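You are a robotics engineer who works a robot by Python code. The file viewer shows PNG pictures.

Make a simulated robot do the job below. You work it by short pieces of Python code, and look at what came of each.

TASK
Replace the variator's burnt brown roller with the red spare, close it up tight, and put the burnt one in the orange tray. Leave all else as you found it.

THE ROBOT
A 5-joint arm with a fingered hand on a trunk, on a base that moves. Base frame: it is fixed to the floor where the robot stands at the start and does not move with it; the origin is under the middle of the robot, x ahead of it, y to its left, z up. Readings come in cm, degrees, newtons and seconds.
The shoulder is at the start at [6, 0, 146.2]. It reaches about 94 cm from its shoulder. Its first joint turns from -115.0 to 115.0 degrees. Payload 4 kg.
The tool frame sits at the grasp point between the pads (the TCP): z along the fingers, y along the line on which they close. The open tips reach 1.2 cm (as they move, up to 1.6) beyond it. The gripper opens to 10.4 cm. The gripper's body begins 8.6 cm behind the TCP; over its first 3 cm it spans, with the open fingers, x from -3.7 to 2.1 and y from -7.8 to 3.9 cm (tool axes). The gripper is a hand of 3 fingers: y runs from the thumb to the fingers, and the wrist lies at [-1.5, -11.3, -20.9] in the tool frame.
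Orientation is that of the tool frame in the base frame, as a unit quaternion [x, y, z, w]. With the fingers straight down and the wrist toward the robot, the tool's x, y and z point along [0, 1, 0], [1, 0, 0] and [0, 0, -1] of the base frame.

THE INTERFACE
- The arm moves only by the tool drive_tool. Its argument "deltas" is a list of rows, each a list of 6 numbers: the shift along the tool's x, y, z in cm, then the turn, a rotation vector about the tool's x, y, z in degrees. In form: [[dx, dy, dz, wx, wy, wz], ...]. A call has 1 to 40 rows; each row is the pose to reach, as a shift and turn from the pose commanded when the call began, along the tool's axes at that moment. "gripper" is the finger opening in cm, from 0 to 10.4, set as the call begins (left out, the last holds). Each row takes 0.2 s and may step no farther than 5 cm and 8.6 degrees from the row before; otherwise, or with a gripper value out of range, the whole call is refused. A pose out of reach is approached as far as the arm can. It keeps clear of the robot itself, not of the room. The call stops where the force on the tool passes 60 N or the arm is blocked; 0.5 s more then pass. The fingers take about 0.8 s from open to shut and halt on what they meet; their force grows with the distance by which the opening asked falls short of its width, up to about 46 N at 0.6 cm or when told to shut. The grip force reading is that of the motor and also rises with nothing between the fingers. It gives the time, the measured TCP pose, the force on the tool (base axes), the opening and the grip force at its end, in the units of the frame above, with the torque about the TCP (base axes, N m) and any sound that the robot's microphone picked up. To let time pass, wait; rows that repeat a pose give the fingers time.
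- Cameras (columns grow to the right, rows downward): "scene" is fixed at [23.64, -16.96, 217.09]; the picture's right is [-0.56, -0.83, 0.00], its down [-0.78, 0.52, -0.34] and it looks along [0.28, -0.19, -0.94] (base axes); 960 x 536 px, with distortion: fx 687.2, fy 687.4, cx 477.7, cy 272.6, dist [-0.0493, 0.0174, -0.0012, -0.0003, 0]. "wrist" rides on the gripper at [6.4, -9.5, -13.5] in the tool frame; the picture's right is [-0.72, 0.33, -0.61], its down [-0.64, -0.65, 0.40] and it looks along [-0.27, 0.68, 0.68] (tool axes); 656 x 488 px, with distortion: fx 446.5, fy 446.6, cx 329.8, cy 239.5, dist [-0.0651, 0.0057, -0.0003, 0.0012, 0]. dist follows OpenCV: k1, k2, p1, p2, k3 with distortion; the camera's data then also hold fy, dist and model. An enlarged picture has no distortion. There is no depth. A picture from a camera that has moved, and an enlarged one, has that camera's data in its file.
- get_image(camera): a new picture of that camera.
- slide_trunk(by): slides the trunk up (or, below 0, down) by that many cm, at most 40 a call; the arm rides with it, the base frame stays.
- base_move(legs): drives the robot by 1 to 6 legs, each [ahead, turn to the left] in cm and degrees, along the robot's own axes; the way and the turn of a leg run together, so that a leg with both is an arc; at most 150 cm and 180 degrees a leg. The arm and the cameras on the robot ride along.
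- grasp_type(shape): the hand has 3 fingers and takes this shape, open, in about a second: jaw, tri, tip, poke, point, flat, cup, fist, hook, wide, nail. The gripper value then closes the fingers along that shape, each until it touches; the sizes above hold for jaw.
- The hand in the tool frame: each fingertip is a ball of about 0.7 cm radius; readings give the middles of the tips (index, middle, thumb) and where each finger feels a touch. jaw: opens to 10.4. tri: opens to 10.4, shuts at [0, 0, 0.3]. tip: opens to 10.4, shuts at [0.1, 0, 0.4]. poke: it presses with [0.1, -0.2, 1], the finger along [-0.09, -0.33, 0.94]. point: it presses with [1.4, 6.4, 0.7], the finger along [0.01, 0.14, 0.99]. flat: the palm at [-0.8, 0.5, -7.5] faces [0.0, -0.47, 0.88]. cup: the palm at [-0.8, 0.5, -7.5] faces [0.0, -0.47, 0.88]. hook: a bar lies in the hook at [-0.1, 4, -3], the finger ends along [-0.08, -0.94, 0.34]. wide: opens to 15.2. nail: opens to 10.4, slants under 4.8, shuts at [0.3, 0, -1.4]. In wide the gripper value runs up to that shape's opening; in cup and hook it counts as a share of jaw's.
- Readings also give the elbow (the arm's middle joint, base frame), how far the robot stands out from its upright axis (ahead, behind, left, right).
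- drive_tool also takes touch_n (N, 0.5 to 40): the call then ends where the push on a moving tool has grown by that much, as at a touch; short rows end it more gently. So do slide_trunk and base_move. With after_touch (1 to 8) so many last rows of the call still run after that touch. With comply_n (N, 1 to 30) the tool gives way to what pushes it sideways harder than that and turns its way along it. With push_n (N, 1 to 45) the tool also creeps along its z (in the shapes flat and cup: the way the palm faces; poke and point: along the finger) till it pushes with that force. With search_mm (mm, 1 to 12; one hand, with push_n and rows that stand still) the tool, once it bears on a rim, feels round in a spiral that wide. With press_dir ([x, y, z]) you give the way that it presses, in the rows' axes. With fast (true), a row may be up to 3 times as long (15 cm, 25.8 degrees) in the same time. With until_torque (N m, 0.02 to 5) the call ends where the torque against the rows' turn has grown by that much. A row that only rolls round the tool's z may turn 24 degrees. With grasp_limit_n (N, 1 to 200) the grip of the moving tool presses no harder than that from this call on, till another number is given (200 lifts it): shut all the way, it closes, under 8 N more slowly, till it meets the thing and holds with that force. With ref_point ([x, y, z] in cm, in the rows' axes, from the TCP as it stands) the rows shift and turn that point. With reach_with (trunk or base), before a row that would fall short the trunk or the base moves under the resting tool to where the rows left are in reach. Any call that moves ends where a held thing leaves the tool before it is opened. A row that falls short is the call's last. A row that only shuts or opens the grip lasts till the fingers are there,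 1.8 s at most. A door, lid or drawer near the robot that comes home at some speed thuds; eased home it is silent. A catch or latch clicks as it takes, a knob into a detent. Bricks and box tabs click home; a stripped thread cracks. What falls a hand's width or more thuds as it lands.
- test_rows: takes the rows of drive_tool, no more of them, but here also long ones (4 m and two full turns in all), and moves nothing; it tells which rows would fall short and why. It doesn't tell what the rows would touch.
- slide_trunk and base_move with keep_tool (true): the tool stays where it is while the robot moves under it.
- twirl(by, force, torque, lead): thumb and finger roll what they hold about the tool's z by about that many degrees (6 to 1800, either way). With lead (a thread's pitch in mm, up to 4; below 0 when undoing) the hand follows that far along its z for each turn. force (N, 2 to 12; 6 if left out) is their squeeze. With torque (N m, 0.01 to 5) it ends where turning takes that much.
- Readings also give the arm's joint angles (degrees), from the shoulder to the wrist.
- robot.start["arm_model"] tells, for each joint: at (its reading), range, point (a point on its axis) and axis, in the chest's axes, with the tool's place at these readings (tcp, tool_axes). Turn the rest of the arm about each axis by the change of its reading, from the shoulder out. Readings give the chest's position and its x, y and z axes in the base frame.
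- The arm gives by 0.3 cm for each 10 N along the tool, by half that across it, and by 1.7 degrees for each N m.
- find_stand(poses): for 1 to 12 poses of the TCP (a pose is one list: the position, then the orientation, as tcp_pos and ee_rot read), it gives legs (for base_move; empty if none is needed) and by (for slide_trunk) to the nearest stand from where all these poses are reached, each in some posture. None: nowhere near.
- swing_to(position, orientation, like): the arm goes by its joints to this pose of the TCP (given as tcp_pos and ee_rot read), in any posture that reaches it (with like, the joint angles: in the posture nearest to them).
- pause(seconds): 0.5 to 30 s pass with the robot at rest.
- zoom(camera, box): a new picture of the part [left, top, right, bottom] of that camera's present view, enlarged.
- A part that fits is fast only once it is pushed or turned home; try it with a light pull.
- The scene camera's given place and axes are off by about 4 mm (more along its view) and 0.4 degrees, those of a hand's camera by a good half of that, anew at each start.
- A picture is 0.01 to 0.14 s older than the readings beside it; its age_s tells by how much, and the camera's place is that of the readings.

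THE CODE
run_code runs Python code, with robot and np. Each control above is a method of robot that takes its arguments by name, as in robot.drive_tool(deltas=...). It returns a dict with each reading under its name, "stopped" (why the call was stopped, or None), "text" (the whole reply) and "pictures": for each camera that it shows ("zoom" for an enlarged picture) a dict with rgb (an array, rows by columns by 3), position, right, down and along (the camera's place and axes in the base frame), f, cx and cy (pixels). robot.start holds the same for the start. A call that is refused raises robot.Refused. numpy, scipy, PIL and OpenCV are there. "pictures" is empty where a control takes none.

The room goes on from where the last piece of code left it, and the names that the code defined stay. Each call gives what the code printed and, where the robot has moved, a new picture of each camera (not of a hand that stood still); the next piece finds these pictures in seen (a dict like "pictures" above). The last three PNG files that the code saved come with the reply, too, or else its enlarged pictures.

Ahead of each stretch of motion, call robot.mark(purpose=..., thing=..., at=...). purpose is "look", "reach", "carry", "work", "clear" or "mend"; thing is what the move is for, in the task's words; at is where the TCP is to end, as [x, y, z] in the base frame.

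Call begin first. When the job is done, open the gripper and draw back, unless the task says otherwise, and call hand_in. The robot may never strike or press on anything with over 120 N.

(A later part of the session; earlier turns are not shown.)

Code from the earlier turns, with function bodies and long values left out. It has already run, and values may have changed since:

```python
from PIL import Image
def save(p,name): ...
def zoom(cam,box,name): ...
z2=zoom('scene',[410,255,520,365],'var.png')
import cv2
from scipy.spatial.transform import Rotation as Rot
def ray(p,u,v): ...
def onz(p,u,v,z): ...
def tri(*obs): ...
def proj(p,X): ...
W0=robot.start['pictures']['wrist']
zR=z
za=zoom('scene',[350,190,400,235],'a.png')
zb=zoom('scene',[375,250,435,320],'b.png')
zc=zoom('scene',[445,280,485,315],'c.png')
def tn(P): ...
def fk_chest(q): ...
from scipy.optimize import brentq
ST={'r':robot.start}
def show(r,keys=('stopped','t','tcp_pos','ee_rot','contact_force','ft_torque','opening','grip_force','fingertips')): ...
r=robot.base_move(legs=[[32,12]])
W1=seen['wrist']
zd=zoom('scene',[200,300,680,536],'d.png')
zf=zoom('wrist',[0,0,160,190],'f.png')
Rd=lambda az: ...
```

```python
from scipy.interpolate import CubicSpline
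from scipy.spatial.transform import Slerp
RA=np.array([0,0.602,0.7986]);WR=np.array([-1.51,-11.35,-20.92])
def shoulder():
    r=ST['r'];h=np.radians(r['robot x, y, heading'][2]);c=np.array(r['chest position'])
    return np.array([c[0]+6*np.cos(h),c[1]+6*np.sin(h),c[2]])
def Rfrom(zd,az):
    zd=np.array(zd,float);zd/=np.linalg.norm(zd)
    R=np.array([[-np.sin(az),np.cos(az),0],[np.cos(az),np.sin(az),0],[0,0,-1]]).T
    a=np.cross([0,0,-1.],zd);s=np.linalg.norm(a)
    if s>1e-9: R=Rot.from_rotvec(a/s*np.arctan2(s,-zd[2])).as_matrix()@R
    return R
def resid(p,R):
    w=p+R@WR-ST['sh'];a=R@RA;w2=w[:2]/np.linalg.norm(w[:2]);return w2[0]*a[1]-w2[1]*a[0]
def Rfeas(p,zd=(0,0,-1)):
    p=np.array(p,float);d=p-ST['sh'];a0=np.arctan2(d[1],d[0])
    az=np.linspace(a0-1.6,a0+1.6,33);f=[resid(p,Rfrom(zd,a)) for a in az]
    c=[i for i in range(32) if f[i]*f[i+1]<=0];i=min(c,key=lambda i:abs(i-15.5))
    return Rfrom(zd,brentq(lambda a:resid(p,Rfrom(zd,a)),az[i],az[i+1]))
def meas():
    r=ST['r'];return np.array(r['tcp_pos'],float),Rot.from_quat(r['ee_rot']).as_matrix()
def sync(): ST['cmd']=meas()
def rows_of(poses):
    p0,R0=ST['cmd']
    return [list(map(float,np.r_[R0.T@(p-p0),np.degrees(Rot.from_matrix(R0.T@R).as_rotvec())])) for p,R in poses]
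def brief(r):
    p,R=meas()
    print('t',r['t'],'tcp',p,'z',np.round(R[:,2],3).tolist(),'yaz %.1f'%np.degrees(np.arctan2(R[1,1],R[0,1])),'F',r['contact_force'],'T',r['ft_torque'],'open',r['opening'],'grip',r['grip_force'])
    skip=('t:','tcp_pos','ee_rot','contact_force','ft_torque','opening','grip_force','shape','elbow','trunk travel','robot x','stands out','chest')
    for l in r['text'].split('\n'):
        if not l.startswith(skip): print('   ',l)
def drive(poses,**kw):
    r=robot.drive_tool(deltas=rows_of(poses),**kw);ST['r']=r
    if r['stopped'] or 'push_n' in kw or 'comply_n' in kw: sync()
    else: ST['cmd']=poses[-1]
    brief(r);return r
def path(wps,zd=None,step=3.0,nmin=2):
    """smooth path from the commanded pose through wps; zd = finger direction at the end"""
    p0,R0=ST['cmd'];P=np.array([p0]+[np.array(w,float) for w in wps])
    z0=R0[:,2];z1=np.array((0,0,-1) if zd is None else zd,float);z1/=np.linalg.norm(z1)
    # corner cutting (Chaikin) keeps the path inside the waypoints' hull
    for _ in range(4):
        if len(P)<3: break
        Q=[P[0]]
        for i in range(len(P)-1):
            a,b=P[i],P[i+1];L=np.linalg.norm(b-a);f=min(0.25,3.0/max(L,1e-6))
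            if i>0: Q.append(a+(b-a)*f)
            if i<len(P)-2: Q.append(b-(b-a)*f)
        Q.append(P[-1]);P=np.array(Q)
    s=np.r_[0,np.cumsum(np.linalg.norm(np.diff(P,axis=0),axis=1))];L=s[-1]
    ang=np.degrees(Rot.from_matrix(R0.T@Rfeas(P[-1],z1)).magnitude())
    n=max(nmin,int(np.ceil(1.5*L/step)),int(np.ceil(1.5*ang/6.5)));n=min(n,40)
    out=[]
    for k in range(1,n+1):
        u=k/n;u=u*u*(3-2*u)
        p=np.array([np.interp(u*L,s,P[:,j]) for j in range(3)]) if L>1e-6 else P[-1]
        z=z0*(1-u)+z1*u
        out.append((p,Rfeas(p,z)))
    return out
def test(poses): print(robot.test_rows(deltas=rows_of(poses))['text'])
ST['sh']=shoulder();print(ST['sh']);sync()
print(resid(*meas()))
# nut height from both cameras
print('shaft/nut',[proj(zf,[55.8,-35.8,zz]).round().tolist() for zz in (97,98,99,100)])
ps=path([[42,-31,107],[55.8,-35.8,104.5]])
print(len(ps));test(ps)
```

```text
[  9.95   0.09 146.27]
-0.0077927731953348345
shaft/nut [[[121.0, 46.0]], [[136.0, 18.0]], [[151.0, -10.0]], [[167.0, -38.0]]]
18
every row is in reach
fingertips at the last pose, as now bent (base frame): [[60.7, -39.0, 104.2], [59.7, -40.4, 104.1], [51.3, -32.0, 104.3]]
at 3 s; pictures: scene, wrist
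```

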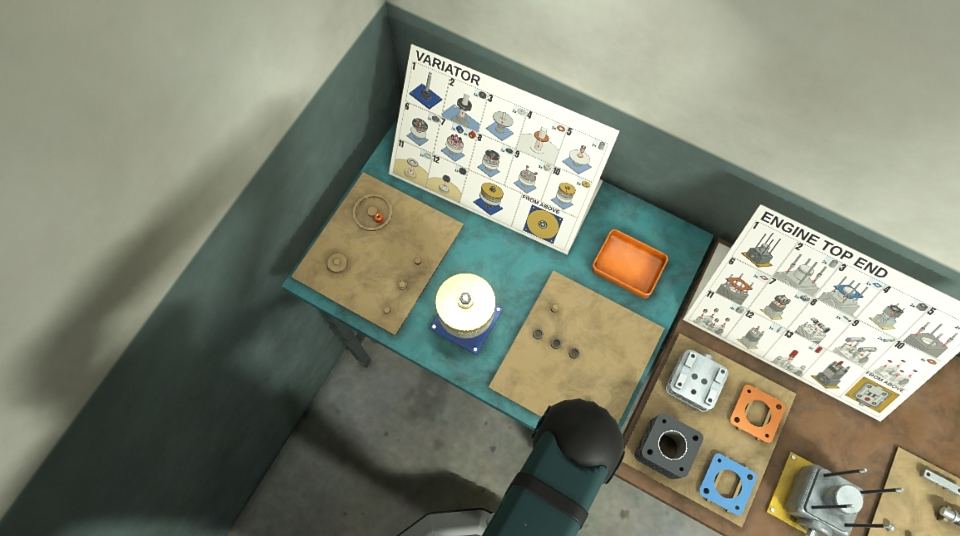

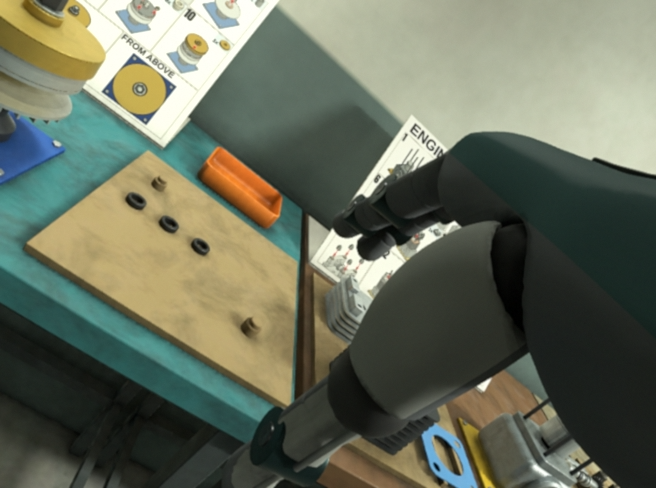

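```python
robot.mark(purpose='reach',thing="variator's nut",at=[55.8,-35.8,99.3])
r=robot.grasp_type(shape='tip');ST['r']=r;brief(r)
r=drive(path([[42,-31,107],[55.8,-35.8,104.5]]),gripper=4.0)
W2=r['pictures'].get('wrist');print(r['pictures'].keys())
```

```text
t 4.2 tcp [ 23.39 -25.18 102.17] z [0.219, -0.411, -0.885] yaz -68.0 F [0.7, -0.5, 0.2] T [0.02, 0.03, 0.0] open 10.29 grip 0.1
    fingertips: [[0.18, 5.84, 0.31], [-0.9, -0.29, -4.49], [0.04, -5.94, 0.21]]
    joint angles: [67.0, 92.9, 0.0, 137.4, 0.0, -115.2, 2.7]
    stops so far: 1
t 8.2 tcp [ 55.95 -35.63 104.39] z [0.003, -0.005, -1.0] yaz -39.4 F [-0.9, -0.1, -0.7] T [0.03, -0.01, -0.04] open 4.09 grip 0.1
    fingertips: [[-0.03, 2.69, 0.4], [-0.9, -0.41, -4.67], [-0.02, -2.85, 0.32]]
    joint angles: [41.0, 63.9, 0.0, 97.9, 0.0, -18.9, -0.2]
    joints allow a turn about the tool's z of: [0.0, 0.0]
    stops so far: 1
dict_keys([])
at 8 s; pictures: scene, wrist
```

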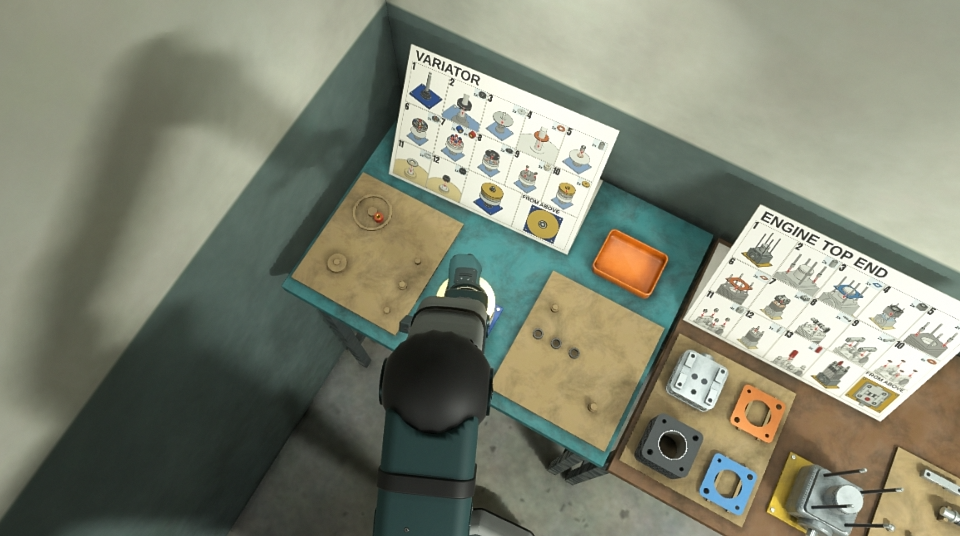

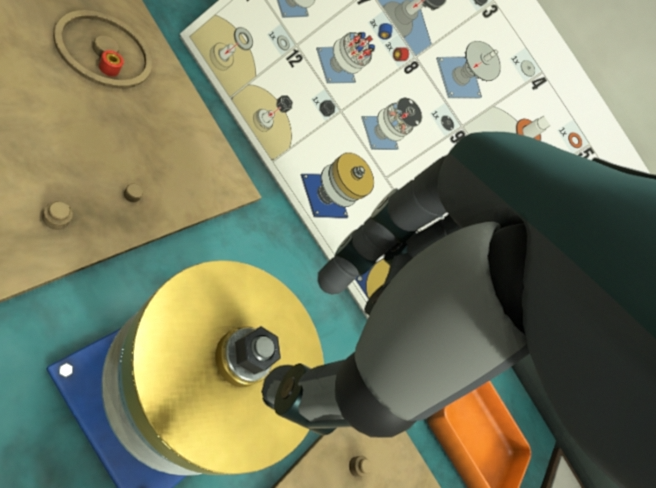

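```python
W2=seen['wrist'];P2=meas()
w2a=zoom('wrist',[200,250,380,420],'a.png')
w2b=zoom('wrist',[210,315,310,395],'b.png')
w2c=zoom('wrist',[45,0,165,95],'c.png')
p,R=meas()
for t in ST['r']['fingertips']: print(proj(w2a,p+R@np.array(t)))
print(W2['position'],R.T@(W2['position']-p), W2['right'],W2['down'],W2['along'])
print(ST['cmd'][0],np.degrees(Rot.from_matrix(ST['cmd'][1].T@R).as_rotvec()))
```

```text
[[445.79  97.35]]
[[687.2  193.29]]
[[303.72 415.46]]
[ 52.81 -24.58 117.99] [  6.51  -9.37 -13.67] [-0.2  -0.76  0.62] [-0.91 -0.08 -0.4 ] [ 0.36 -0.64 -0.68]
[ 55.8 -35.8 104.5] [-0.31 -0.15 -0.1 ]
at 8 s; pictures: a.png, b.png, c.png
```

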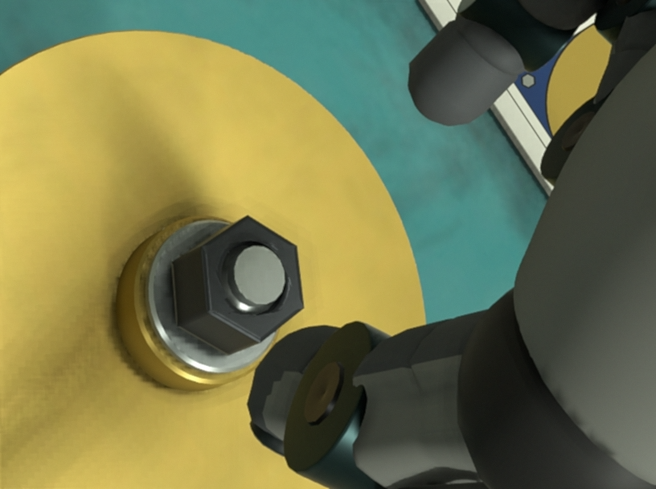

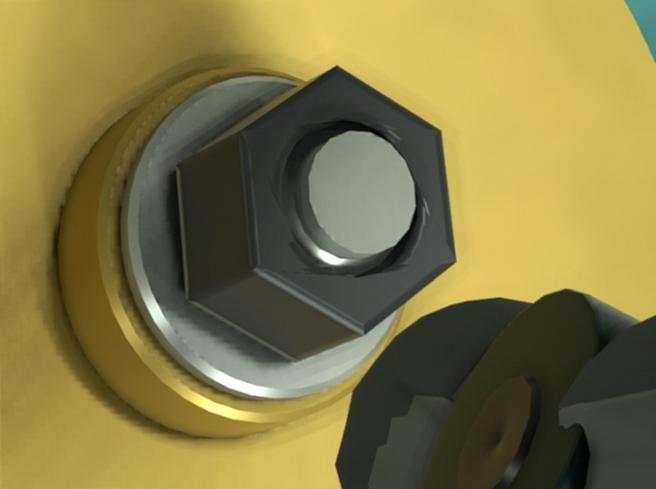

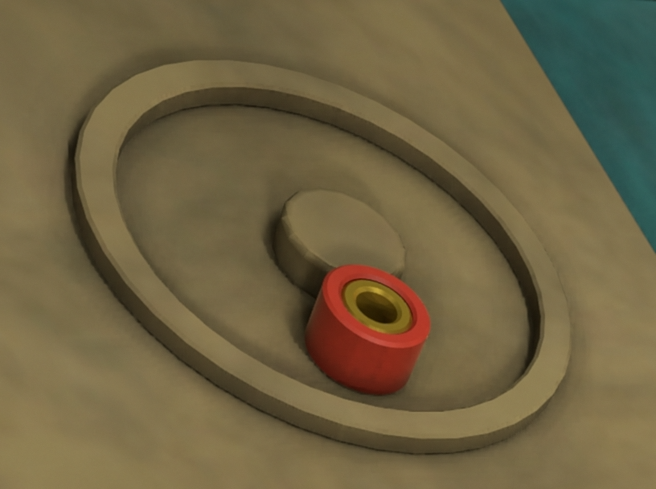

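```python
print('shaft top',tri((zc,484,264),(w2b,361,194)))
print('red top',tri((za,519,317),(w2c,377,306)))
print('ringpeg top',tri((za,446,253),(w2c,343,236)))
print('bolt',tri((z2,328,349),(W2,66,370)))
print('p1',tri((zb,577,80),(W2,133,190)),'p2',tri((zb,458,261),(W2,59,210)),'rpeg',tri((zR,409,203),(W2,360,464)))
cs=[(437,195),(530,193),(577,269),(532,343),(438,345),(392,272)]
cw=[(337,67),(441,130),(456,260),(364,334),(254,270),(241,133)]
for zz in (98.5,99,99.5,100):
    A=np.array([onz(zc,*c,zz) for c in cs]);B=np.array([onz(w2b,*c,zz) for c in cw])
    print(zz,A.mean(0),np.linalg.norm(A-A.mean(0),axis=1).mean().round(3),B.mean(0),np.linalg.norm(B-B.mean(0),axis=1).round(3))
print(np.degrees(np.arctan2(*(B-B.mean(0))[:,1::-1].T)))
for rr,w in ((robot.start,W0),):
    R=Rot.from_quat(rr['ee_rot']).as_matrix();print(R.T@(w['position']-np.array(rr['tcp_pos'])),R.T@w['right'],R.T@w['down'],R.T@w['along'])
p,R=meas();print(R.T@W2['right'],R.T@W2['down'],R.T@W2['along'])
print(W1['position'],W2['position'],w2a['position'],w2b['position'],w2c['position'])
r=ST['r'];pc,Rc,_=fk_chest(r['joint angles']);CA=np.array(r['chest axes']).T;print(CA@pc+np.array(r['chest position']),r['chest position'],r['robot x, y, heading'])
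```

```text
shaft top (array([ 55.94, -35.82, 100.26]), [0.3, 0.3])
red top (array([ 83.12, -32.62,  88.6 ]), [0.23, 0.23])
ringpeg top (array([ 85.18, -32.28,  87.94]), [0.23, 0.23])
bolt (array([ 58.17, -29.84,  86.2 ]), [0.39, 0.39])
p1 (array([ 70.32, -33.9 ,  89.25]), [0.01, 0.01]) p2 (array([ 67.17, -28.72,  90.98]), [0.16, 0.16]) rpeg (array([ 47.99, -51.76,  86.75]), [0.37, 0.37])
98.5 [ 56.06 -36.01  98.5 ] 1.082 [ 56.56 -36.95  98.5 ] [1.12 1.14 1.13 1.13 1.13 1.13]
99 [ 55.93 -35.93  99.  ] 1.077 [ 56.47 -36.63  99.  ] [1.09 1.11 1.1  1.1  1.1  1.1 ]
99.5 [ 55.79 -35.85  99.5 ] 1.073 [ 56.37 -36.31  99.5 ] [1.07 1.08 1.07 1.07 1.07 1.07]
100 [ 55.65 -35.77 100.  ] 1.068 [ 56.27 -35.99 100.  ] [1.04 1.05 1.04 1.04 1.04 1.04]
[  -3.1   -62.97 -122.57  176.58  117.1    57.49]
[  6.65  -9.42 -13.52] [-0.72  0.32 -0.62] [-0.64 -0.65  0.4 ] [-0.27  0.68  0.68]
[-0.72  0.33 -0.61] [-0.64 -0.65  0.4 ] [-0.27  0.68  0.68]
[ 23.31  -9.29 109.9 ] [ 52.81 -24.58 117.99] [ 52.81 -24.58 117.99] [ 52.81 -24.58 117.99] [ 52.81 -24.58 117.99]
[ 55.72 -35.78 104.43] [3.96, -0.06, 146.27] [3.96, -0.18, 1.4]
at 8 s; pictures: none, as the robot has not moved
```

```python
from scipy.optimize import least_squares
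CAMP=np.array([6.4,-9.5,-13.5])
CM=np.array([[-0.72,0.33,-0.61],[-0.64,-0.65,0.40],[-0.27,0.68,0.68]]).T
p,R=meas();Cw=np.array([W2['right'],W2['down'],W2['along']]).T
R_0=Rot.from_quat(robot.start['ee_rot']).as_matrix();Cw0=np.array([W0['right'],W0['down'],W0['along']]).T
CM=Rot.from_matrix(np.array([R.T@Cw,R_0.T@Cw0,CM])).mean().as_matrix()
np.set_printoptions(precision=3);print(CM.T,(R.T@Cw).T,(R_0.T@Cw0).T,sep='\n');np.set_printoptions(precision=2)
def camtcp(w):
    Cw=np.array([w['right'],w['down'],w['along']]).T;R=Rot.from_matrix(Cw@CM.T).as_matrix()
    return np.array(w['position'])-R@CAMP,R
print(camtcp(W2))
def zof(p,uv,xy):
    o,d=ray(p,*uv);s=np.dot(np.array(xy)-o[:2],d[:2])/np.dot(d[:2],d[:2]);X=o+s*d;return X[2],np.linalg.norm(X[:2]-xy)
for top,bot in (((241,133),(176,168)),((254,270),(187,300)),((364,334),(296,360))):
    print(zof(w2b,bot,onz(w2b,*top,99.5)[:2]))
AX=np.array([56.37,-36.31])
print('shaft',zof(w2b,(361,194),AX))
def circ(c,rad,z,n=90):
    a=np.linspace(0,2*np.pi,n);return np.stack([c[0]+rad*np.cos(a),c[1]+rad*np.sin(a),np.full(n,z)],1)
def fitc(p,pts,c=None,z=None,rad=None,z0=98):
    def un(x):
        i=0
        if c is None: cc=x[:2];i=2
        else: cc=np.array(c)
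        if z is None: zz=x[i];i+=1
        else: zz=z
        rr=x[i] if rad is None else rad
        return cc,zz,rr
    def f(x):
        cc,zz,rr=un(x);return [np.linalg.norm(onz(p,u,v,zz)[:2]-cc)-rr for u,v in pts]
    P=np.array([onz(p,u,v,z0 if z is None else z) for u,v in pts]);m=P.mean(0)
    x0=([m[0],m[1]] if c is None else [])+([z0] if z is None else [])+([np.linalg.norm(P-m,axis=1).mean()] if rad is None else [])
    s=least_squares(f,x0);cc,zz,rr=un(s.x);return cc,round(float(zz),2),round(float(rr),3),round(float(np.abs(s.fun).max()),3)
print('washer top',fitc(w2b,[(135,222),(150,150),(200,92),(255,77),(165,325),(220,373),(290,388),(360,366)],c=AX))
print('boss bottom',fitc(w2b,[(58,255),(75,185),(110,127),(80,350),(140,415),(215,438),(280,428)],c=AX))
print('boss top',fitc(w2b,[(108,230),(125,150),(175,90),(135,330),(190,390),(260,412),(330,400)],c=AX))
print('cover',fitc(W2,[(220,261),(270,275),(305,306),(322,345),(160,290),(137,330),(133,380),(150,425),(190,460),(240,473),(285,460)],c=AX))
print('cover scene',fitc(z2,[(338,228),(627,228),(482,89),(482,367),(380,130),(585,130),(380,326),(585,326)],z=97.3))
def overlay(p,curves,name,pts=()):
    im=np.ascontiguousarray(p['rgb']).astype(np.uint8).copy()
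    for cv in curves:
        q=proj(p,cv);cv2.polylines(im,[np.round(q*16).astype(np.int32)],False,(0,255,0),1,cv2.LINE_AA,4)
    for X in pts:
        q=proj(p,X)[0];cv2.drawMarker(im,(int(round(q[0])),int(round(q[1]))),(255,0,255),cv2.MARKER_CROSS,12,1)
    Image.fromarray(im).save(name)
```

```text
[[-0.719  0.327 -0.613]
 [-0.641 -0.654  0.402]
 [-0.269  0.682  0.68 ]]
[[-0.719  0.329 -0.613]
 [-0.642 -0.653  0.402]
 [-0.268  0.682  0.681]]
[[-0.719  0.323 -0.616]
 [-0.64  -0.654  0.403]
 [-0.273  0.684  0.677]]
(array([ 56.13, -35.61, 104.54]), array([[ 0.63,  0.77,  0.  ],
       [ 0.77, -0.63, -0.  ],
       [-0.  ,  0.  , -1.  ]]))
(np.float64(98.40685346803942), np.float64(0.006466979517453656))
(np.float64(98.40892810994426), np.float64(0.0011347890263336817))
(np.float64(98.43823672181531), np.float64(0.006095878787305242))
shaft (np.float64(99.65690016341479), np.float64(0.010145676379984972))
washer top (array([ 56.37, -36.31]), 98.35, 1.301, 0.033)
boss bottom (array([ 56.37, -36.31]), 97.32, 1.483, 0.041)
boss top (array([ 56.37, -36.31]), 98.13, 1.432, 0.013)
cover (array([ 56.37, -36.31]), 97.29, 5.428, 0.103)
cover scene (array([ 55.77, -35.84]), 97.3, 5.415, 0.017)
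at 8 s; pictures: none, as the robot has not moved
```

```python
def look():
    w=robot.get_image(camera='wrist')['pictures']['wrist'];p,R=camtcp(w)
    print('cam tcp',p,'cmd',ST['cmd'][0],'rot err',np.degrees(Rot.from_matrix(ST['cmd'][1].T@R).as_rotvec()));return w
ST['cmd']=camtcp(W2)
r=drive(path([[AX[0],AX[1],102.5],[AX[0],AX[1],99.45]],step=1.2),gripper=3.0,touch_n=5)
W3=look()
w3=zoom('wrist',[250,265,390,385],'a.png')
overlay(w3,[circ(AX,1.07,99.5),circ(AX,1.3,98.4)],'a.png',[ST['cmd'][0]+ST['cmd'][1]@np.array(t) for t in r['fingertips']])
```

```text
t 10.8 tcp [ 55.9  -36.36  99.19] z [0.001, -0.002, -1.0] yaz -39.9 F [-0.7, -0.3, -0.5] T [-0.02, 0.03, 0.02] open 3.08 grip 0.0
    fingertips: [[0.05, 2.21, 0.43], [-0.9, -0.41, -4.67], [0.05, -2.33, 0.31]]
    joint angles: [41.4, 72.2, 0.0, 90.9, 0.0, -20.2, -0.1]
    joints allow a turn about the tool's z of: [0.0, 0.0]
    stops so far: 1
cam tcp [ 56.17 -36.38  99.33] cmd [ 56.37 -36.31  99.45] rot err [-0.2  -0.03  0.34]
at 11 s; pictures: scene, wrist, a.png
```

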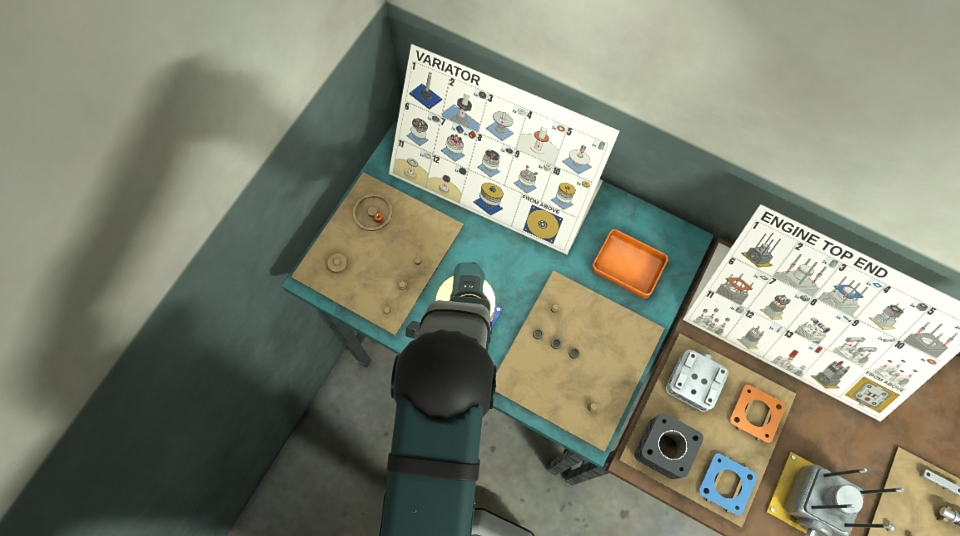

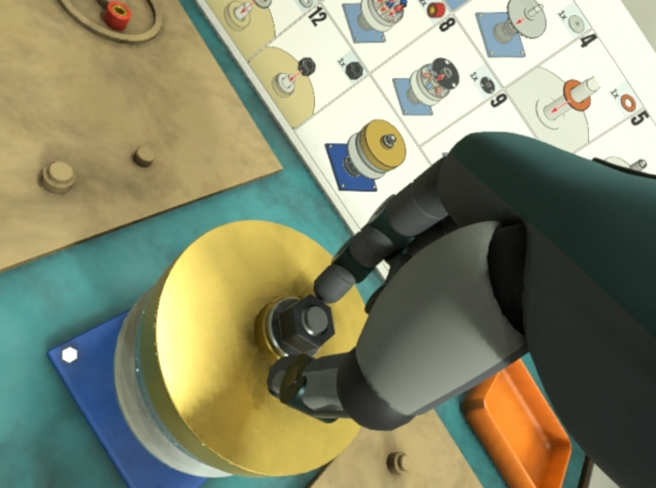

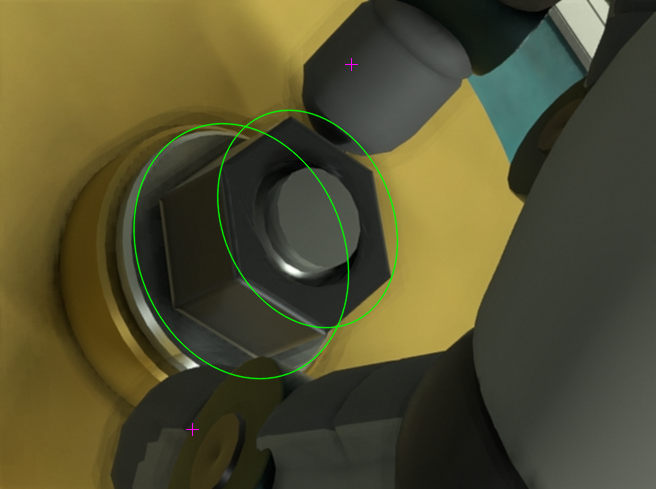

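```python
def rel(p,pose=None):
    """the same picture with its camera placed by the commanded tool pose (no reading noise)"""
    P,R=ST['cmd'] if pose is None else pose
    q=dict(p);C=R@CM;q['position']=P+R@CAMP;q['right'],q['down'],q['along']=C[:,0],C[:,1],C[:,2];return q
q=rel(w3)
cw3=[(290,117),(373,171),(391,277),(326,335),(238,280),(223,170)]
print(fitc(q,cw3,rad=1.073,z0=99.5))
print(fitc(rel(W3),[(248,220),(305,233),(347,270),(190,243),(162,290),(155,350),(170,410),(215,458),(275,476),(330,458)],rad=5.42,z0=97.3))
print(ST['cmd'][0])
for t in r['fingertips']: print(proj(q,ST['cmd'][0]+ST['cmd'][1]@np.array(t)))
print(robot.get_image(camera='wrist')['pictures']['wrist']['position'],W3['position'])
```

```text
(array([ 56.53, -36.32]), 99.49, 1.073, 0.014)
(array([ 56.51, -36.17]), 97.39, 5.42, 0.139)
[ 56.37 -36.31  99.45]
[[354.25  86.18]]
[[724.26 187.26]]
[[192.63 452.27]]
[ 52.96 -25.34 112.79] [ 52.96 -25.34 112.79]
at 11 s; pictures: none, as the robot has not moved
```

```python
AX=np.array([56.53,-36.33])
robot.mark(purpose='work',thing="variator's nut",at=[56.5,-36.3,100.5])
r=drive(path([[AX[0],AX[1],99.45]],nmin=1),gripper=2.3)
r=robot.twirl(by=-360,force=10,lead=-1.5);ST['r']=r;brief(r)
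w4=zoom('wrist',[250,265,390,385],'a.png');print(camtcp(w4)[0])
```

```text
t 11.5 tcp [ 56.05 -36.48  99.37] z [0.003, -0.001, -1.0] yaz -39.9 F [-2.1, -2.1, 0.2] T [-0.04, 0.03, -0.06] open 2.64 grip 30.3
    fingertips: [[0.46, 1.38, 0.23], [-0.88, -0.42, -4.89], [0.04, -1.41, 0.14]]
    touch: [[0.43, 0.91, 0.22], -, [0.13, -0.88, 0.21]]
    joint angles: [41.4, 72.3, 0.0, 90.6, 0.0, -19.9, -0.1]
    joints allow a turn about the tool's z of: [0.0, 0.0]
    stops so far: 1
t 14.0 tcp [ 56.13 -36.34  99.37] z [0.003, -0.001, -1.0] yaz -39.8 F [-0.3, 0.3, 0.2] T [0.03, 0.02, -0.01] open 2.08 grip 10.1
    mean force: [0.23, 0.69, 1.09]
    fingertips: [[0.07, 1.43, 0.3], [-0.86, -0.22, -5.91], [-0.04, -1.51, 0.18]]
    touch: [[0.07, 1.01, 0.27], -, [-0.06, -0.85, 0.2]]
    joint angles: [41.3, 72.1, 0.0, 90.7, 0.0, -19.9, 0.0]
    stops so far: 1
    fingers rolled: 0.0
    strokes: 0
    stopped: the wrist has no room to roll
[ 56.34 -36.32  99.37]
at 14 s; pictures: scene, wrist, a.png
```

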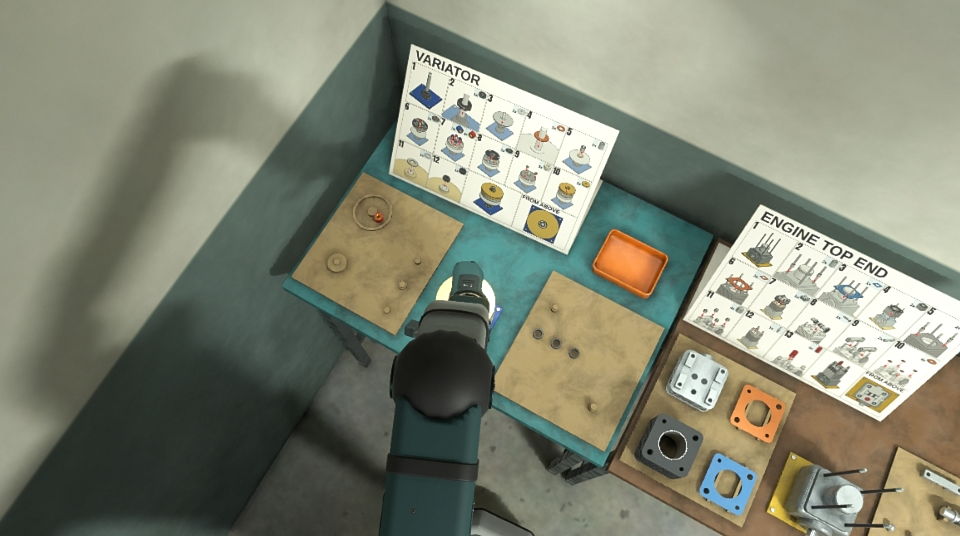

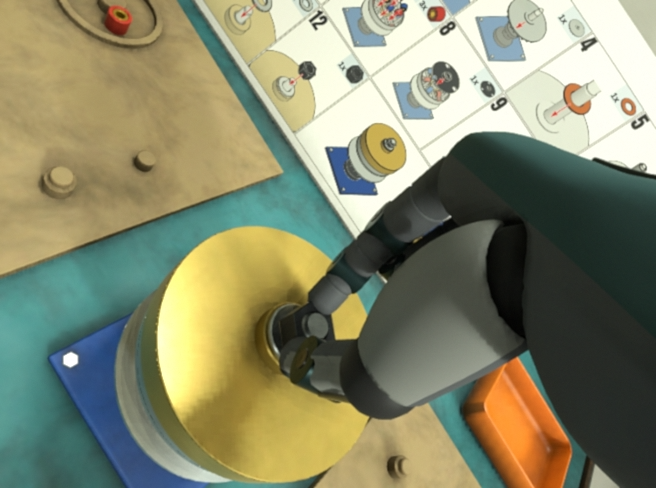

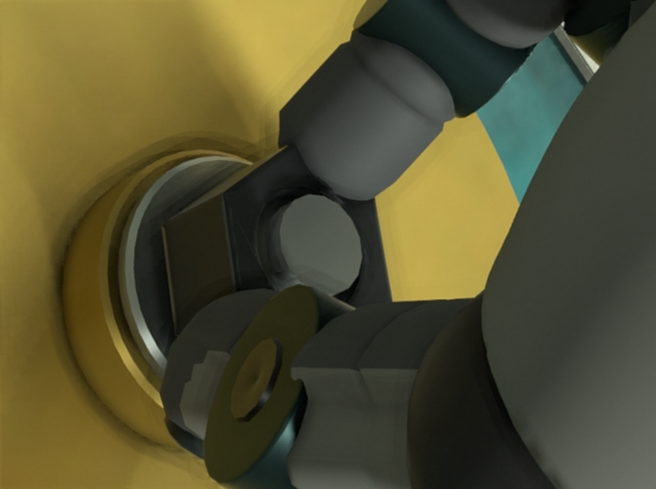

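```python
PC=np.array([0.03,-0.04,0.25])
def Ry_(az,phi,th=0.0):
    R=Rfrom((0,0,-1),az)
    return R@Rot.from_rotvec([0,phi,0]).as_matrix()@Rot.from_rotvec([th,0,0]).as_matrix()
def pinch(c,azdeg,pc=PC,th=0.0):
    """pose with the pinch point pc at c and the pinch line at this azimuth; the swing about that line is what the 5 joints need"""
    c=np.array(c,float);az=np.radians(azdeg);th=np.radians(th)
    def f(phi):
        R=Ry_(az,phi,th);return resid(c-R@pc,R)
    phi=brentq(f,-1.5,1.5);R=Ry_(az,phi,th);return (c-R@pc,R),np.degrees(phi)
def ik(pose,q0=None):
    r=ST['r'];CA=np.array(r['chest axes']).T;c=np.array(r['chest position']);idx=[0,1,3,5,6]
    q0=np.array(r['joint angles'],float) if q0 is None else np.array(q0,float)
    def f(x):
        q=np.zeros(7);q[idx]=x;p,R,_=fk_chest(q)
        return np.r_[CA@p+c-pose[0],20*Rot.from_matrix((CA@R).T@pose[1]).as_rotvec()]
    s=least_squares(f,q0[idx]);q=np.zeros(7);q[idx]=s.x;return q,np.abs(s.fun).max()
NC=np.array([AX[0],AX[1],99.2])
for a in (-85,-80,-70,-55,-40,-25,-10,0,5):
    ps,phi=pinch(NC,a);print(a,round(phi,1),ik(ps))
ps=[pinch(NC,a)[0] for a in np.linspace(-39.8,-5,9)[1:]]+[pinch(NC,a)[0] for a in np.linspace(-5,-75,16)[1:]]
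test(ps)
```

```text
-85 44.9 (array([ 43.3 ,  80.32,   0.  ,  96.48,   0.  , -52.35,  58.88]), np.float64(0.005159747985635036))
-80 36.5 (array([ 43.18,  77.23,   0.  ,  96.38,   0.  , -43.63,  50.83]), np.float64(0.004553749785445991))
-70 24.3 (array([ 42.81,  74.23,   0.  ,  94.49,   0.  , -32.  ,  36.87]), np.float64(0.003610153550635145))
-55 11.2 (array([ 42.  ,  72.74,   0.  ,  91.52,   0.  , -22.67,  18.19]), np.float64(0.00392031691817843))
-40 0.3 (array([ 40.99,  72.36,   0.  ,  89.96,   0.  , -19.31,   0.56]), np.float64(0.003837161114286008))
-25 -10.3 (array([ 39.84,  72.32,   0.  ,  90.33,   0.  , -20.85, -16.88]), np.float64(0.0035817062029339206))
-10 -22.8 (array([ 38.63,  72.84,   0.  ,  92.73,   0.  , -28.14, -34.91]), np.float64(0.0032619985863886437))
0 -33.7 (array([ 37.8 ,  74.32,   0.  ,  95.2 ,   0.  , -37.86, -47.93]), np.float64(0.0039282329786448225))
5 -40.8 (array([ 37.37,  75.98,   0.  ,  96.36,   0.  , -45.14, -55.12]), np.float64(0.004653688747626055))
every row is in reach
fingertips at the last pose, as now bent (base frame): [[56.6, -37.8, 99.1], [52.4, -37.2, 104.0], [55.7, -35.0, 99.1]]
at 14 s; pictures: scene, wrist
```

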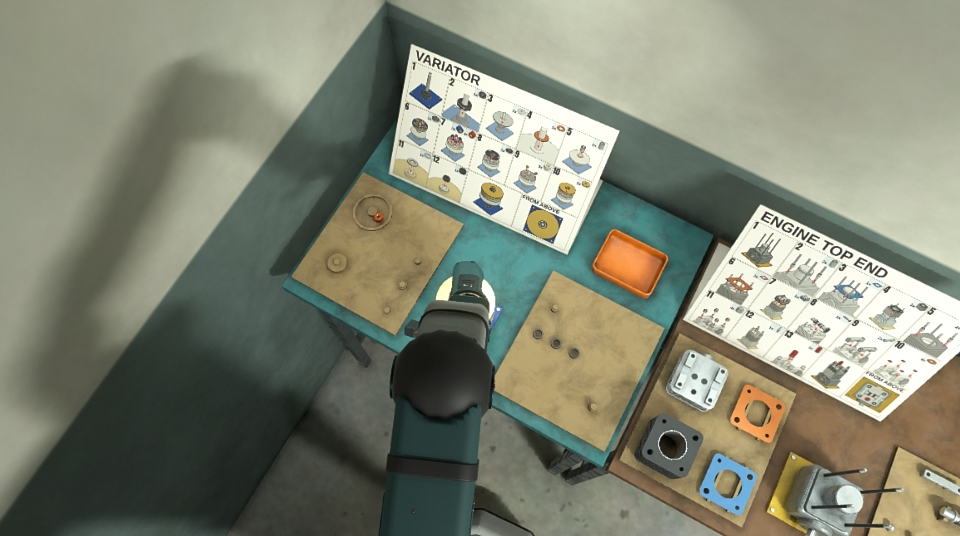

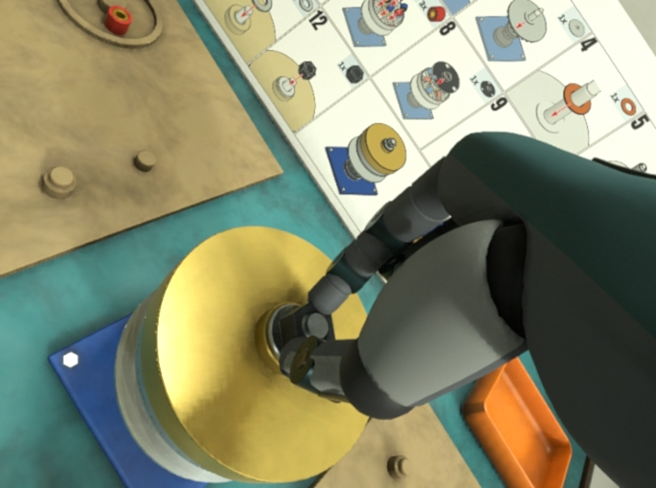

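```python
def ease(a,b,n): u=np.linspace(0,1,n+1)[1:];u=0.5*u+0.5*u*u*(3-2*u);return a+(b-a)*u
c0=ST['cmd']
r=drive([c0,c0]+[pinch(NC,a)[0] for a in ease(-39.8,-12,10)]+[pinch(NC,-12)[0]]*2,gripper=0,grasp_limit_n=30,until_torque=1.2)
W5=look()
w5=zoom('wrist',[250,265,390,385],'a.png')
```

```text
t 16.9 tcp [ 56.08 -36.4   99.94] z [-0.073, -0.35, -0.934] yaz -12.9 F [-1.9, 0.8, 13.7] T [-0.03, -0.03, -0.22] open 1.26 grip 30.4
    mean force: [-1.22, 1.08, 13.09]
    fingertips: [[0.11, 0.96, 0.15], [-0.82, -0.29, -5.87], [0.31, -0.75, 0.0]]
    touch: [[0.37, 1.0, 1.03], -, [0.28, -0.95, 0.83]]
    joint angles: [39.3, 71.8, 0.0, 93.5, 0.0, -27.3, -32.1]
    joints allow a turn about the tool's z of: [0.0, 0.0]
    stops so far: 1
cam tcp [ 56.19 -36.41 100.01] cmd [ 56.58 -36.28  99.44] rot err [-0.28  0.01  0.9 ]
at 17 s; pictures: scene, wrist, a.png
```

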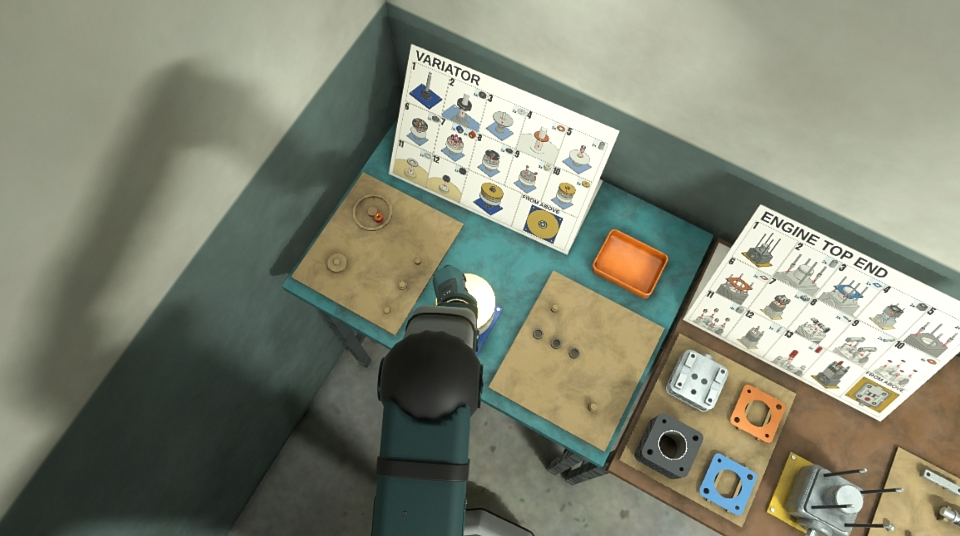

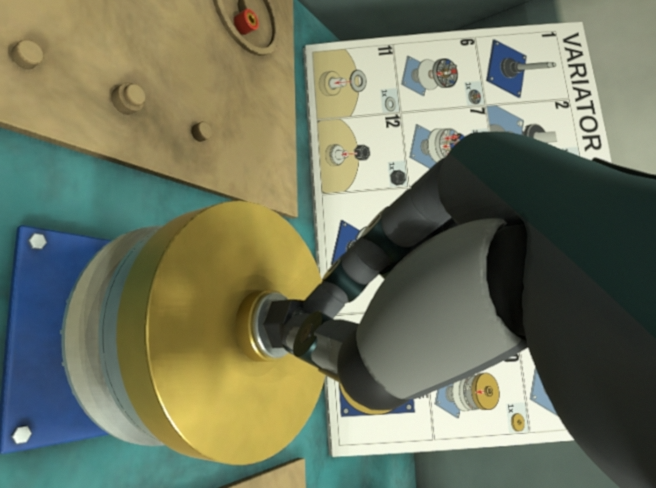

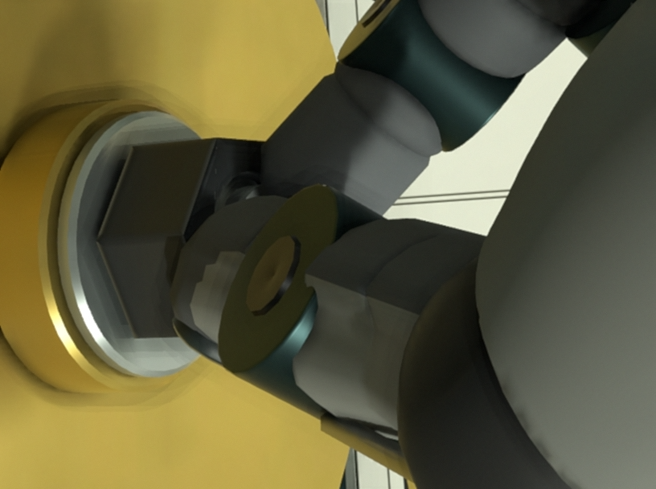

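```python
AXc=np.array([56.37,-36.31])
def azs(p,pts,z,c=AXc):
    B=np.array([onz(p,*u,z) for u in pts]);d=B[:,:2]-c
    return np.degrees(np.arctan2(d[:,1],d[:,0])).round(1),np.linalg.norm(d,axis=1).round(2)
print(azs(w5,[(131,145),(98,240),(135,336)],98.4),azs(w5,[(216,139),(185,238)],99.5))
print(fitc(w5,[(131,145),(98,240),(135,336)],rad=1.073,z=98.4))
print('washer',fitc(w5,[(72,240),(85,170),(120,122),(150,112),(85,310),(120,360),(160,372)],rad=1.3,z0=98.4))
P,R=camtcp(w5)
for t in r['fingertips']: print('tip',P+R@np.array(t))
for t in [[0.37, 1.0, 1.03],[0.28, -0.95, 0.83]]: print('touch',P+R@np.array(t))
print(r.keys())
overlay(w5,[circ(AXc,1.07,99.5),circ(AXc,1.3,98.4),circ(AXc,1.48,97.3)],'a.png',[P+R@np.array(t) for t in r['fingertips']])
```

```text
(array([ 68.4, 122.5, 173. ]), array([1.08, 1.22, 1.25])) (array([ 71., 124.]), array([1.08, 1.26]))
(array([ 56.21, -36.23]), 98.4, 1.073, 0.006)
washer (array([ 56.23, -36.28]), 98.23, 1.3, 0.008)
tip [ 57.14 -36.57  99.84]
tip [ 56.14 -35.04 105.78]
tip [ 55.52 -35.96  99.89]
touch [ 57.17 -36.65  98.93]
touch [ 55.26 -36.23  99.13]
dict_keys(['stopped', 'text', 't', 'tcp_pos', 'ee_rot', 'contact_force', 'mean force', 'ft_torque', 'opening', 'grip_force', 'shape', 'fingertips', 'touch', 'joint angles', 'elbow', "joints allow a turn about the tool's z of", 'trunk travel left (down, up)', 'robot x, y, heading', 'stands out', 'chest position', 'chest axes', 'stops so far', 'pictures'])
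at 17 s; pictures: a.png
```

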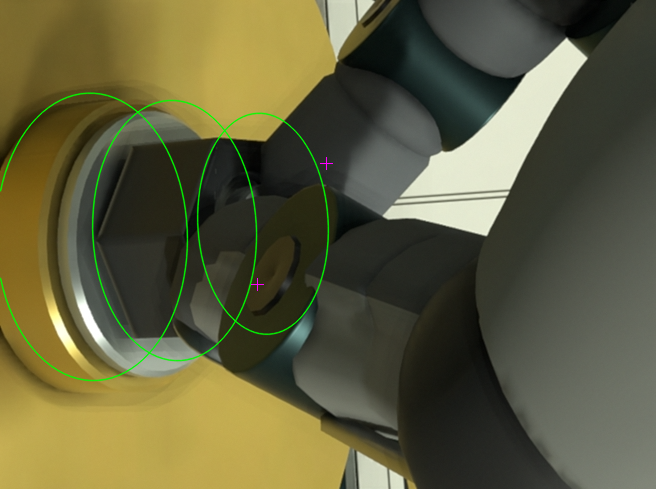

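```python
robot.mark(purpose='mend',thing="variator's nut",at=[56.5,-36.3,99.0])
NC=np.array([56.5,-36.3,98.8])
def swing(c0,a0,c1,a1,n):
    return [pinch(np.array(c0)+(np.array(c1)-np.array(c0))*u,a0+(a1-a0)*u)[0] for u in ease(0,1,n)]
cA=np.array([AX[0],AX[1],99.2])
r=drive([ST['cmd']]*2+swing(cA,-12,NC,-76,14),gripper=3.4)
w6=zoom('wrist',[250,265,390,385],'a.png')
r=drive([ST['cmd']]*1,gripper=0,grasp_limit_n=30)
W7=look();w7=zoom('wrist',[250,265,390,385],'b.png')
```

```text
t 22.2 tcp [ 55.94 -36.45  98.94] z [0.498, 0.125, -0.858] yaz -76.4 F [-0.5, -0.4, 0.1] T [0.02, 0.0, 0.01] open 3.37 grip 0.1
    fingertips: [[-0.08, 2.38, 0.45], [-0.72, -0.37, -4.7], [-0.01, -2.5, 0.37]]
    joint angles: [43.5, 76.2, 0.0, 95.7, 0.0, -38.4, 45.0]
    joints allow a turn about the tool's z of: [0.0, 0.0]
    stops so far: 1
t 23.7 tcp [ 55.88 -36.51  98.86] z [0.496, 0.123, -0.859] yaz -76.5 F [0.5, 1.8, -0.1] T [-0.03, -0.01, -0.12] open 1.25 grip 30.1
    mean force: [0.14, -0.17, 0.19]
    fingertips: [[0.03, 1.29, 0.47], [-0.87, -0.26, -5.21], [0.25, -1.55, 0.32]]
    touch: [[0.08, 0.88, 0.35], -, [0.13, -1.12, 0.13]]
    joint angles: [43.6, 76.3, 0.0, 95.6, 0.0, -38.4, 44.9]
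    joints allow a turn about the tool's z of: [0.0, 0.0]
    stops so far: 1
cam tcp [ 56.12 -36.59  98.86] cmd [ 56.36 -36.38  99.  ] rot err [-0.13 -0.22  0.52]
at 24 s; pictures: scene, wrist, a.png, b.png
```

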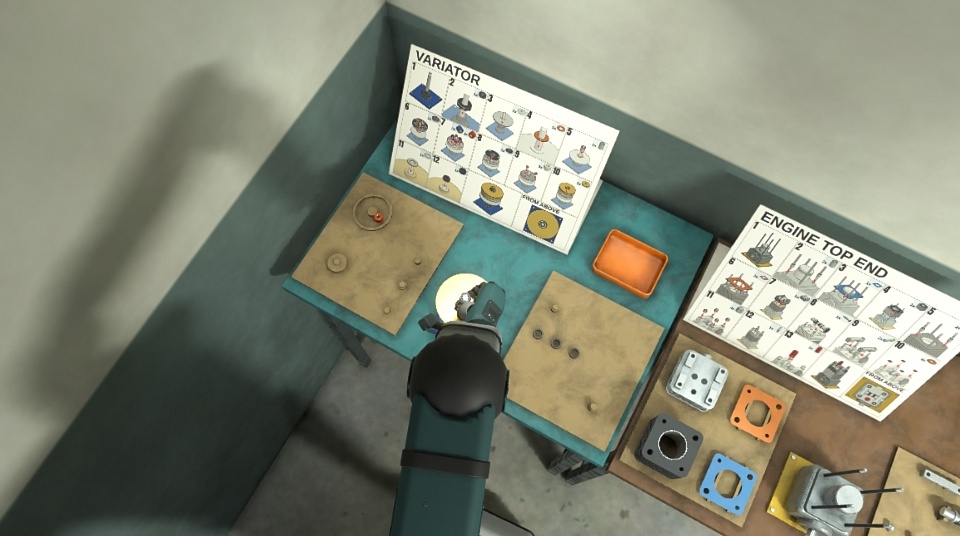

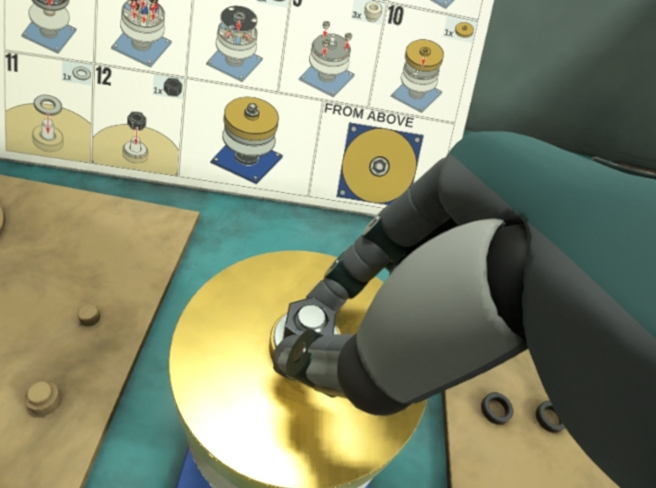

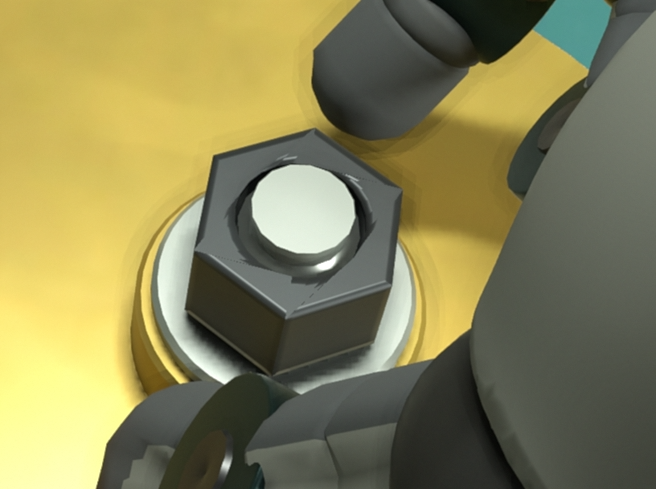

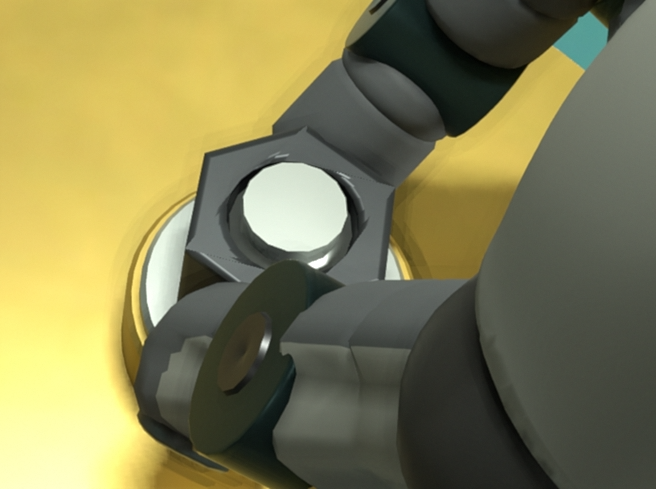

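```python
def hexfit(p,pts,z0=99.4):
    c,z,_,e=fitc(p,pts,rad=1.073,z0=z0)
    a,_=azs(p,pts,z,c);m=np.degrees(np.angle(np.exp(6j*np.radians(a)).mean()))/6
    return c,z,e,'corner az %.1f'%m
h6=[(315,129),(403,189),(391,285),(287,318),(194,251),(214,155)]
print(hexfit(w6,h6),hexfit(rel(w6),h6))
robot.mark(purpose='work',thing="variator's nut",at=[56.4,-36.3,99.0])
r=drive(swing(NC,-76,NC,-46,10)+[pinch(NC,-46)[0]]*2,until_torque=1.2)
W8=look();w8=zoom('wrist',[250,265,390,385],'b.png')
```

```text
(array([ 56.2 , -36.32]), 99.41, 0.012, 'corner az -3.3') (array([ 56.45, -36.28]), 99.4, 0.011, 'corner az -2.7')
t 26.6 tcp [ 56.41 -36.57  98.96] z [0.056, 0.053, -0.997] yaz -46.2 F [2.2, 0.2, -0.5] T [0.0, -0.01, 0.03] open 1.09 grip 29.7
    mean force: [2.91, 2.54, -0.38]
    fingertips: [[0.17, 1.06, 0.43], [-0.83, -0.18, -5.89], [-0.59, -1.45, 0.17]]
    touch: [[0.04, 0.84, 0.47], -, [-0.45, -0.98, 0.24]]
    joint angles: [41.7, 73.0, 0.0, 90.2, 0.0, -20.4, 7.4]
    joints allow a turn about the tool's z of: [0.0, 0.0]
    stops so far: 1
cam tcp [ 56.48 -36.35  98.83] cmd [ 56.49 -36.36  99.05] rot err [-0.11 -0.05  0.28]
at 27 s; pictures: scene, wrist, b.png
```

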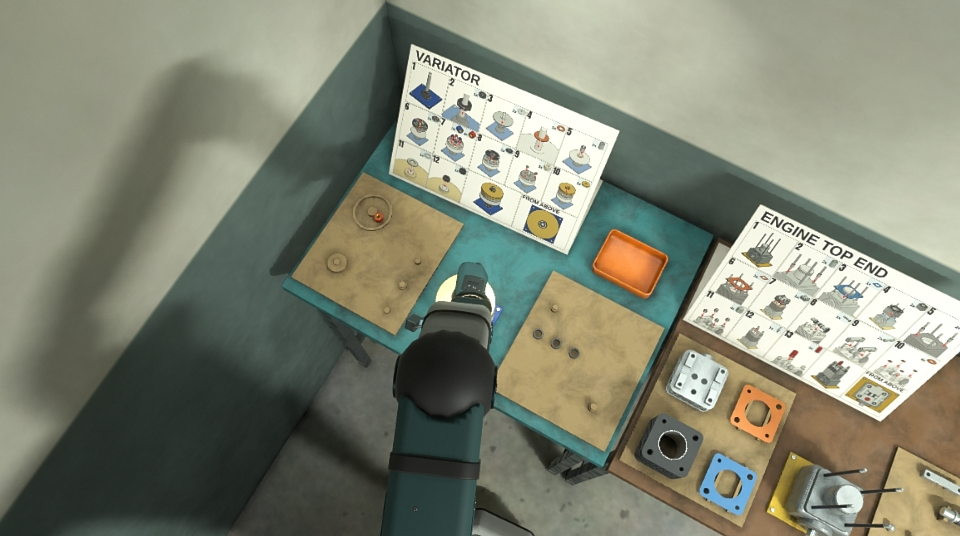

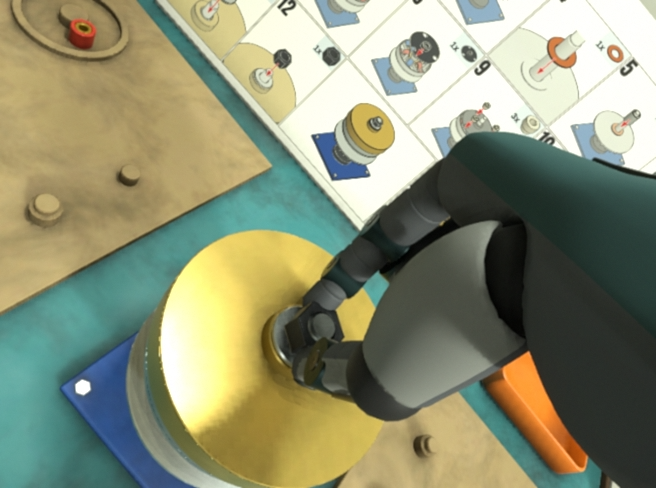

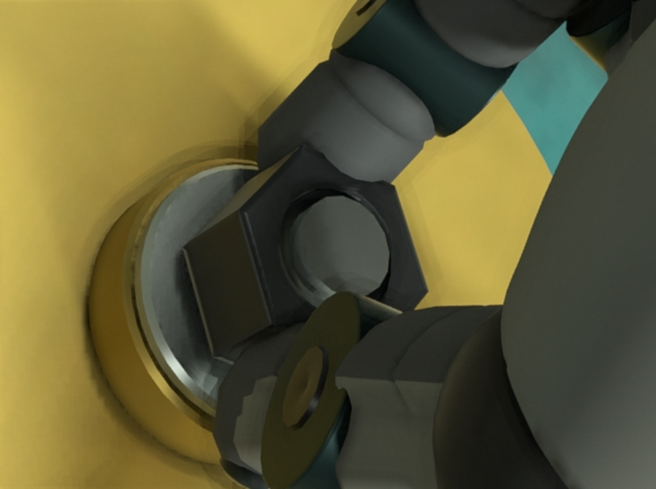

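```python
h8=[(305,144),(393,182),(428,292),(275,322),(241,210)]
print(hexfit(w8,h8),hexfit(rel(w8),h8))
q=rel(w8)
print('washer',fitc(q,[(143,270),(152,222),(180,183),(215,167),(152,325),(180,375),(205,396)],rad=1.3,z0=98.3))
c=hexfit(q,h8)[0]
print(zof(q,(184,250),onz(q,241,210,hexfit(q,h8)[1])[:2]),zof(q,(342,246),c))
q=rel(w6,pinch(NC,-76)[0]);print('before: washer',fitc(q,[(159,280),(170,235),(195,205),(175,340),(215,378),(410,300),(400,345)],rad=1.3,z0=98.3),zof(q,(304,209),np.array([56.45,-36.28])))
w8b=zoom('wrist',[265,295,355,375],'b.png')
im=np.array(w8b['rgb']).astype(float);Image.fromarray(np.clip(255*(im/255)**0.55,0,255).astype(np.uint8)).save('b.png')
```

```text
(array([ 56.27, -36.38]), 99.17, 0.003, 'corner az -1.9') (array([ 56.29, -36.4 ]), 99.37, 0.002, 'corner az -1.6')
washer (array([ 56.29, -36.22]), 98.22, 1.3, 0.012)
(np.float64(98.2491289371389), np.float64(0.021825143074218796)) (np.float64(99.46123617352805), np.float64(0.006432977113951035))
before: washer (array([ 56.55, -36.51]), 97.81, 1.3, 0.015) (np.float64(99.58244698885376), np.float64(0.004694244081848319))
at 27 s; pictures: b.png
```

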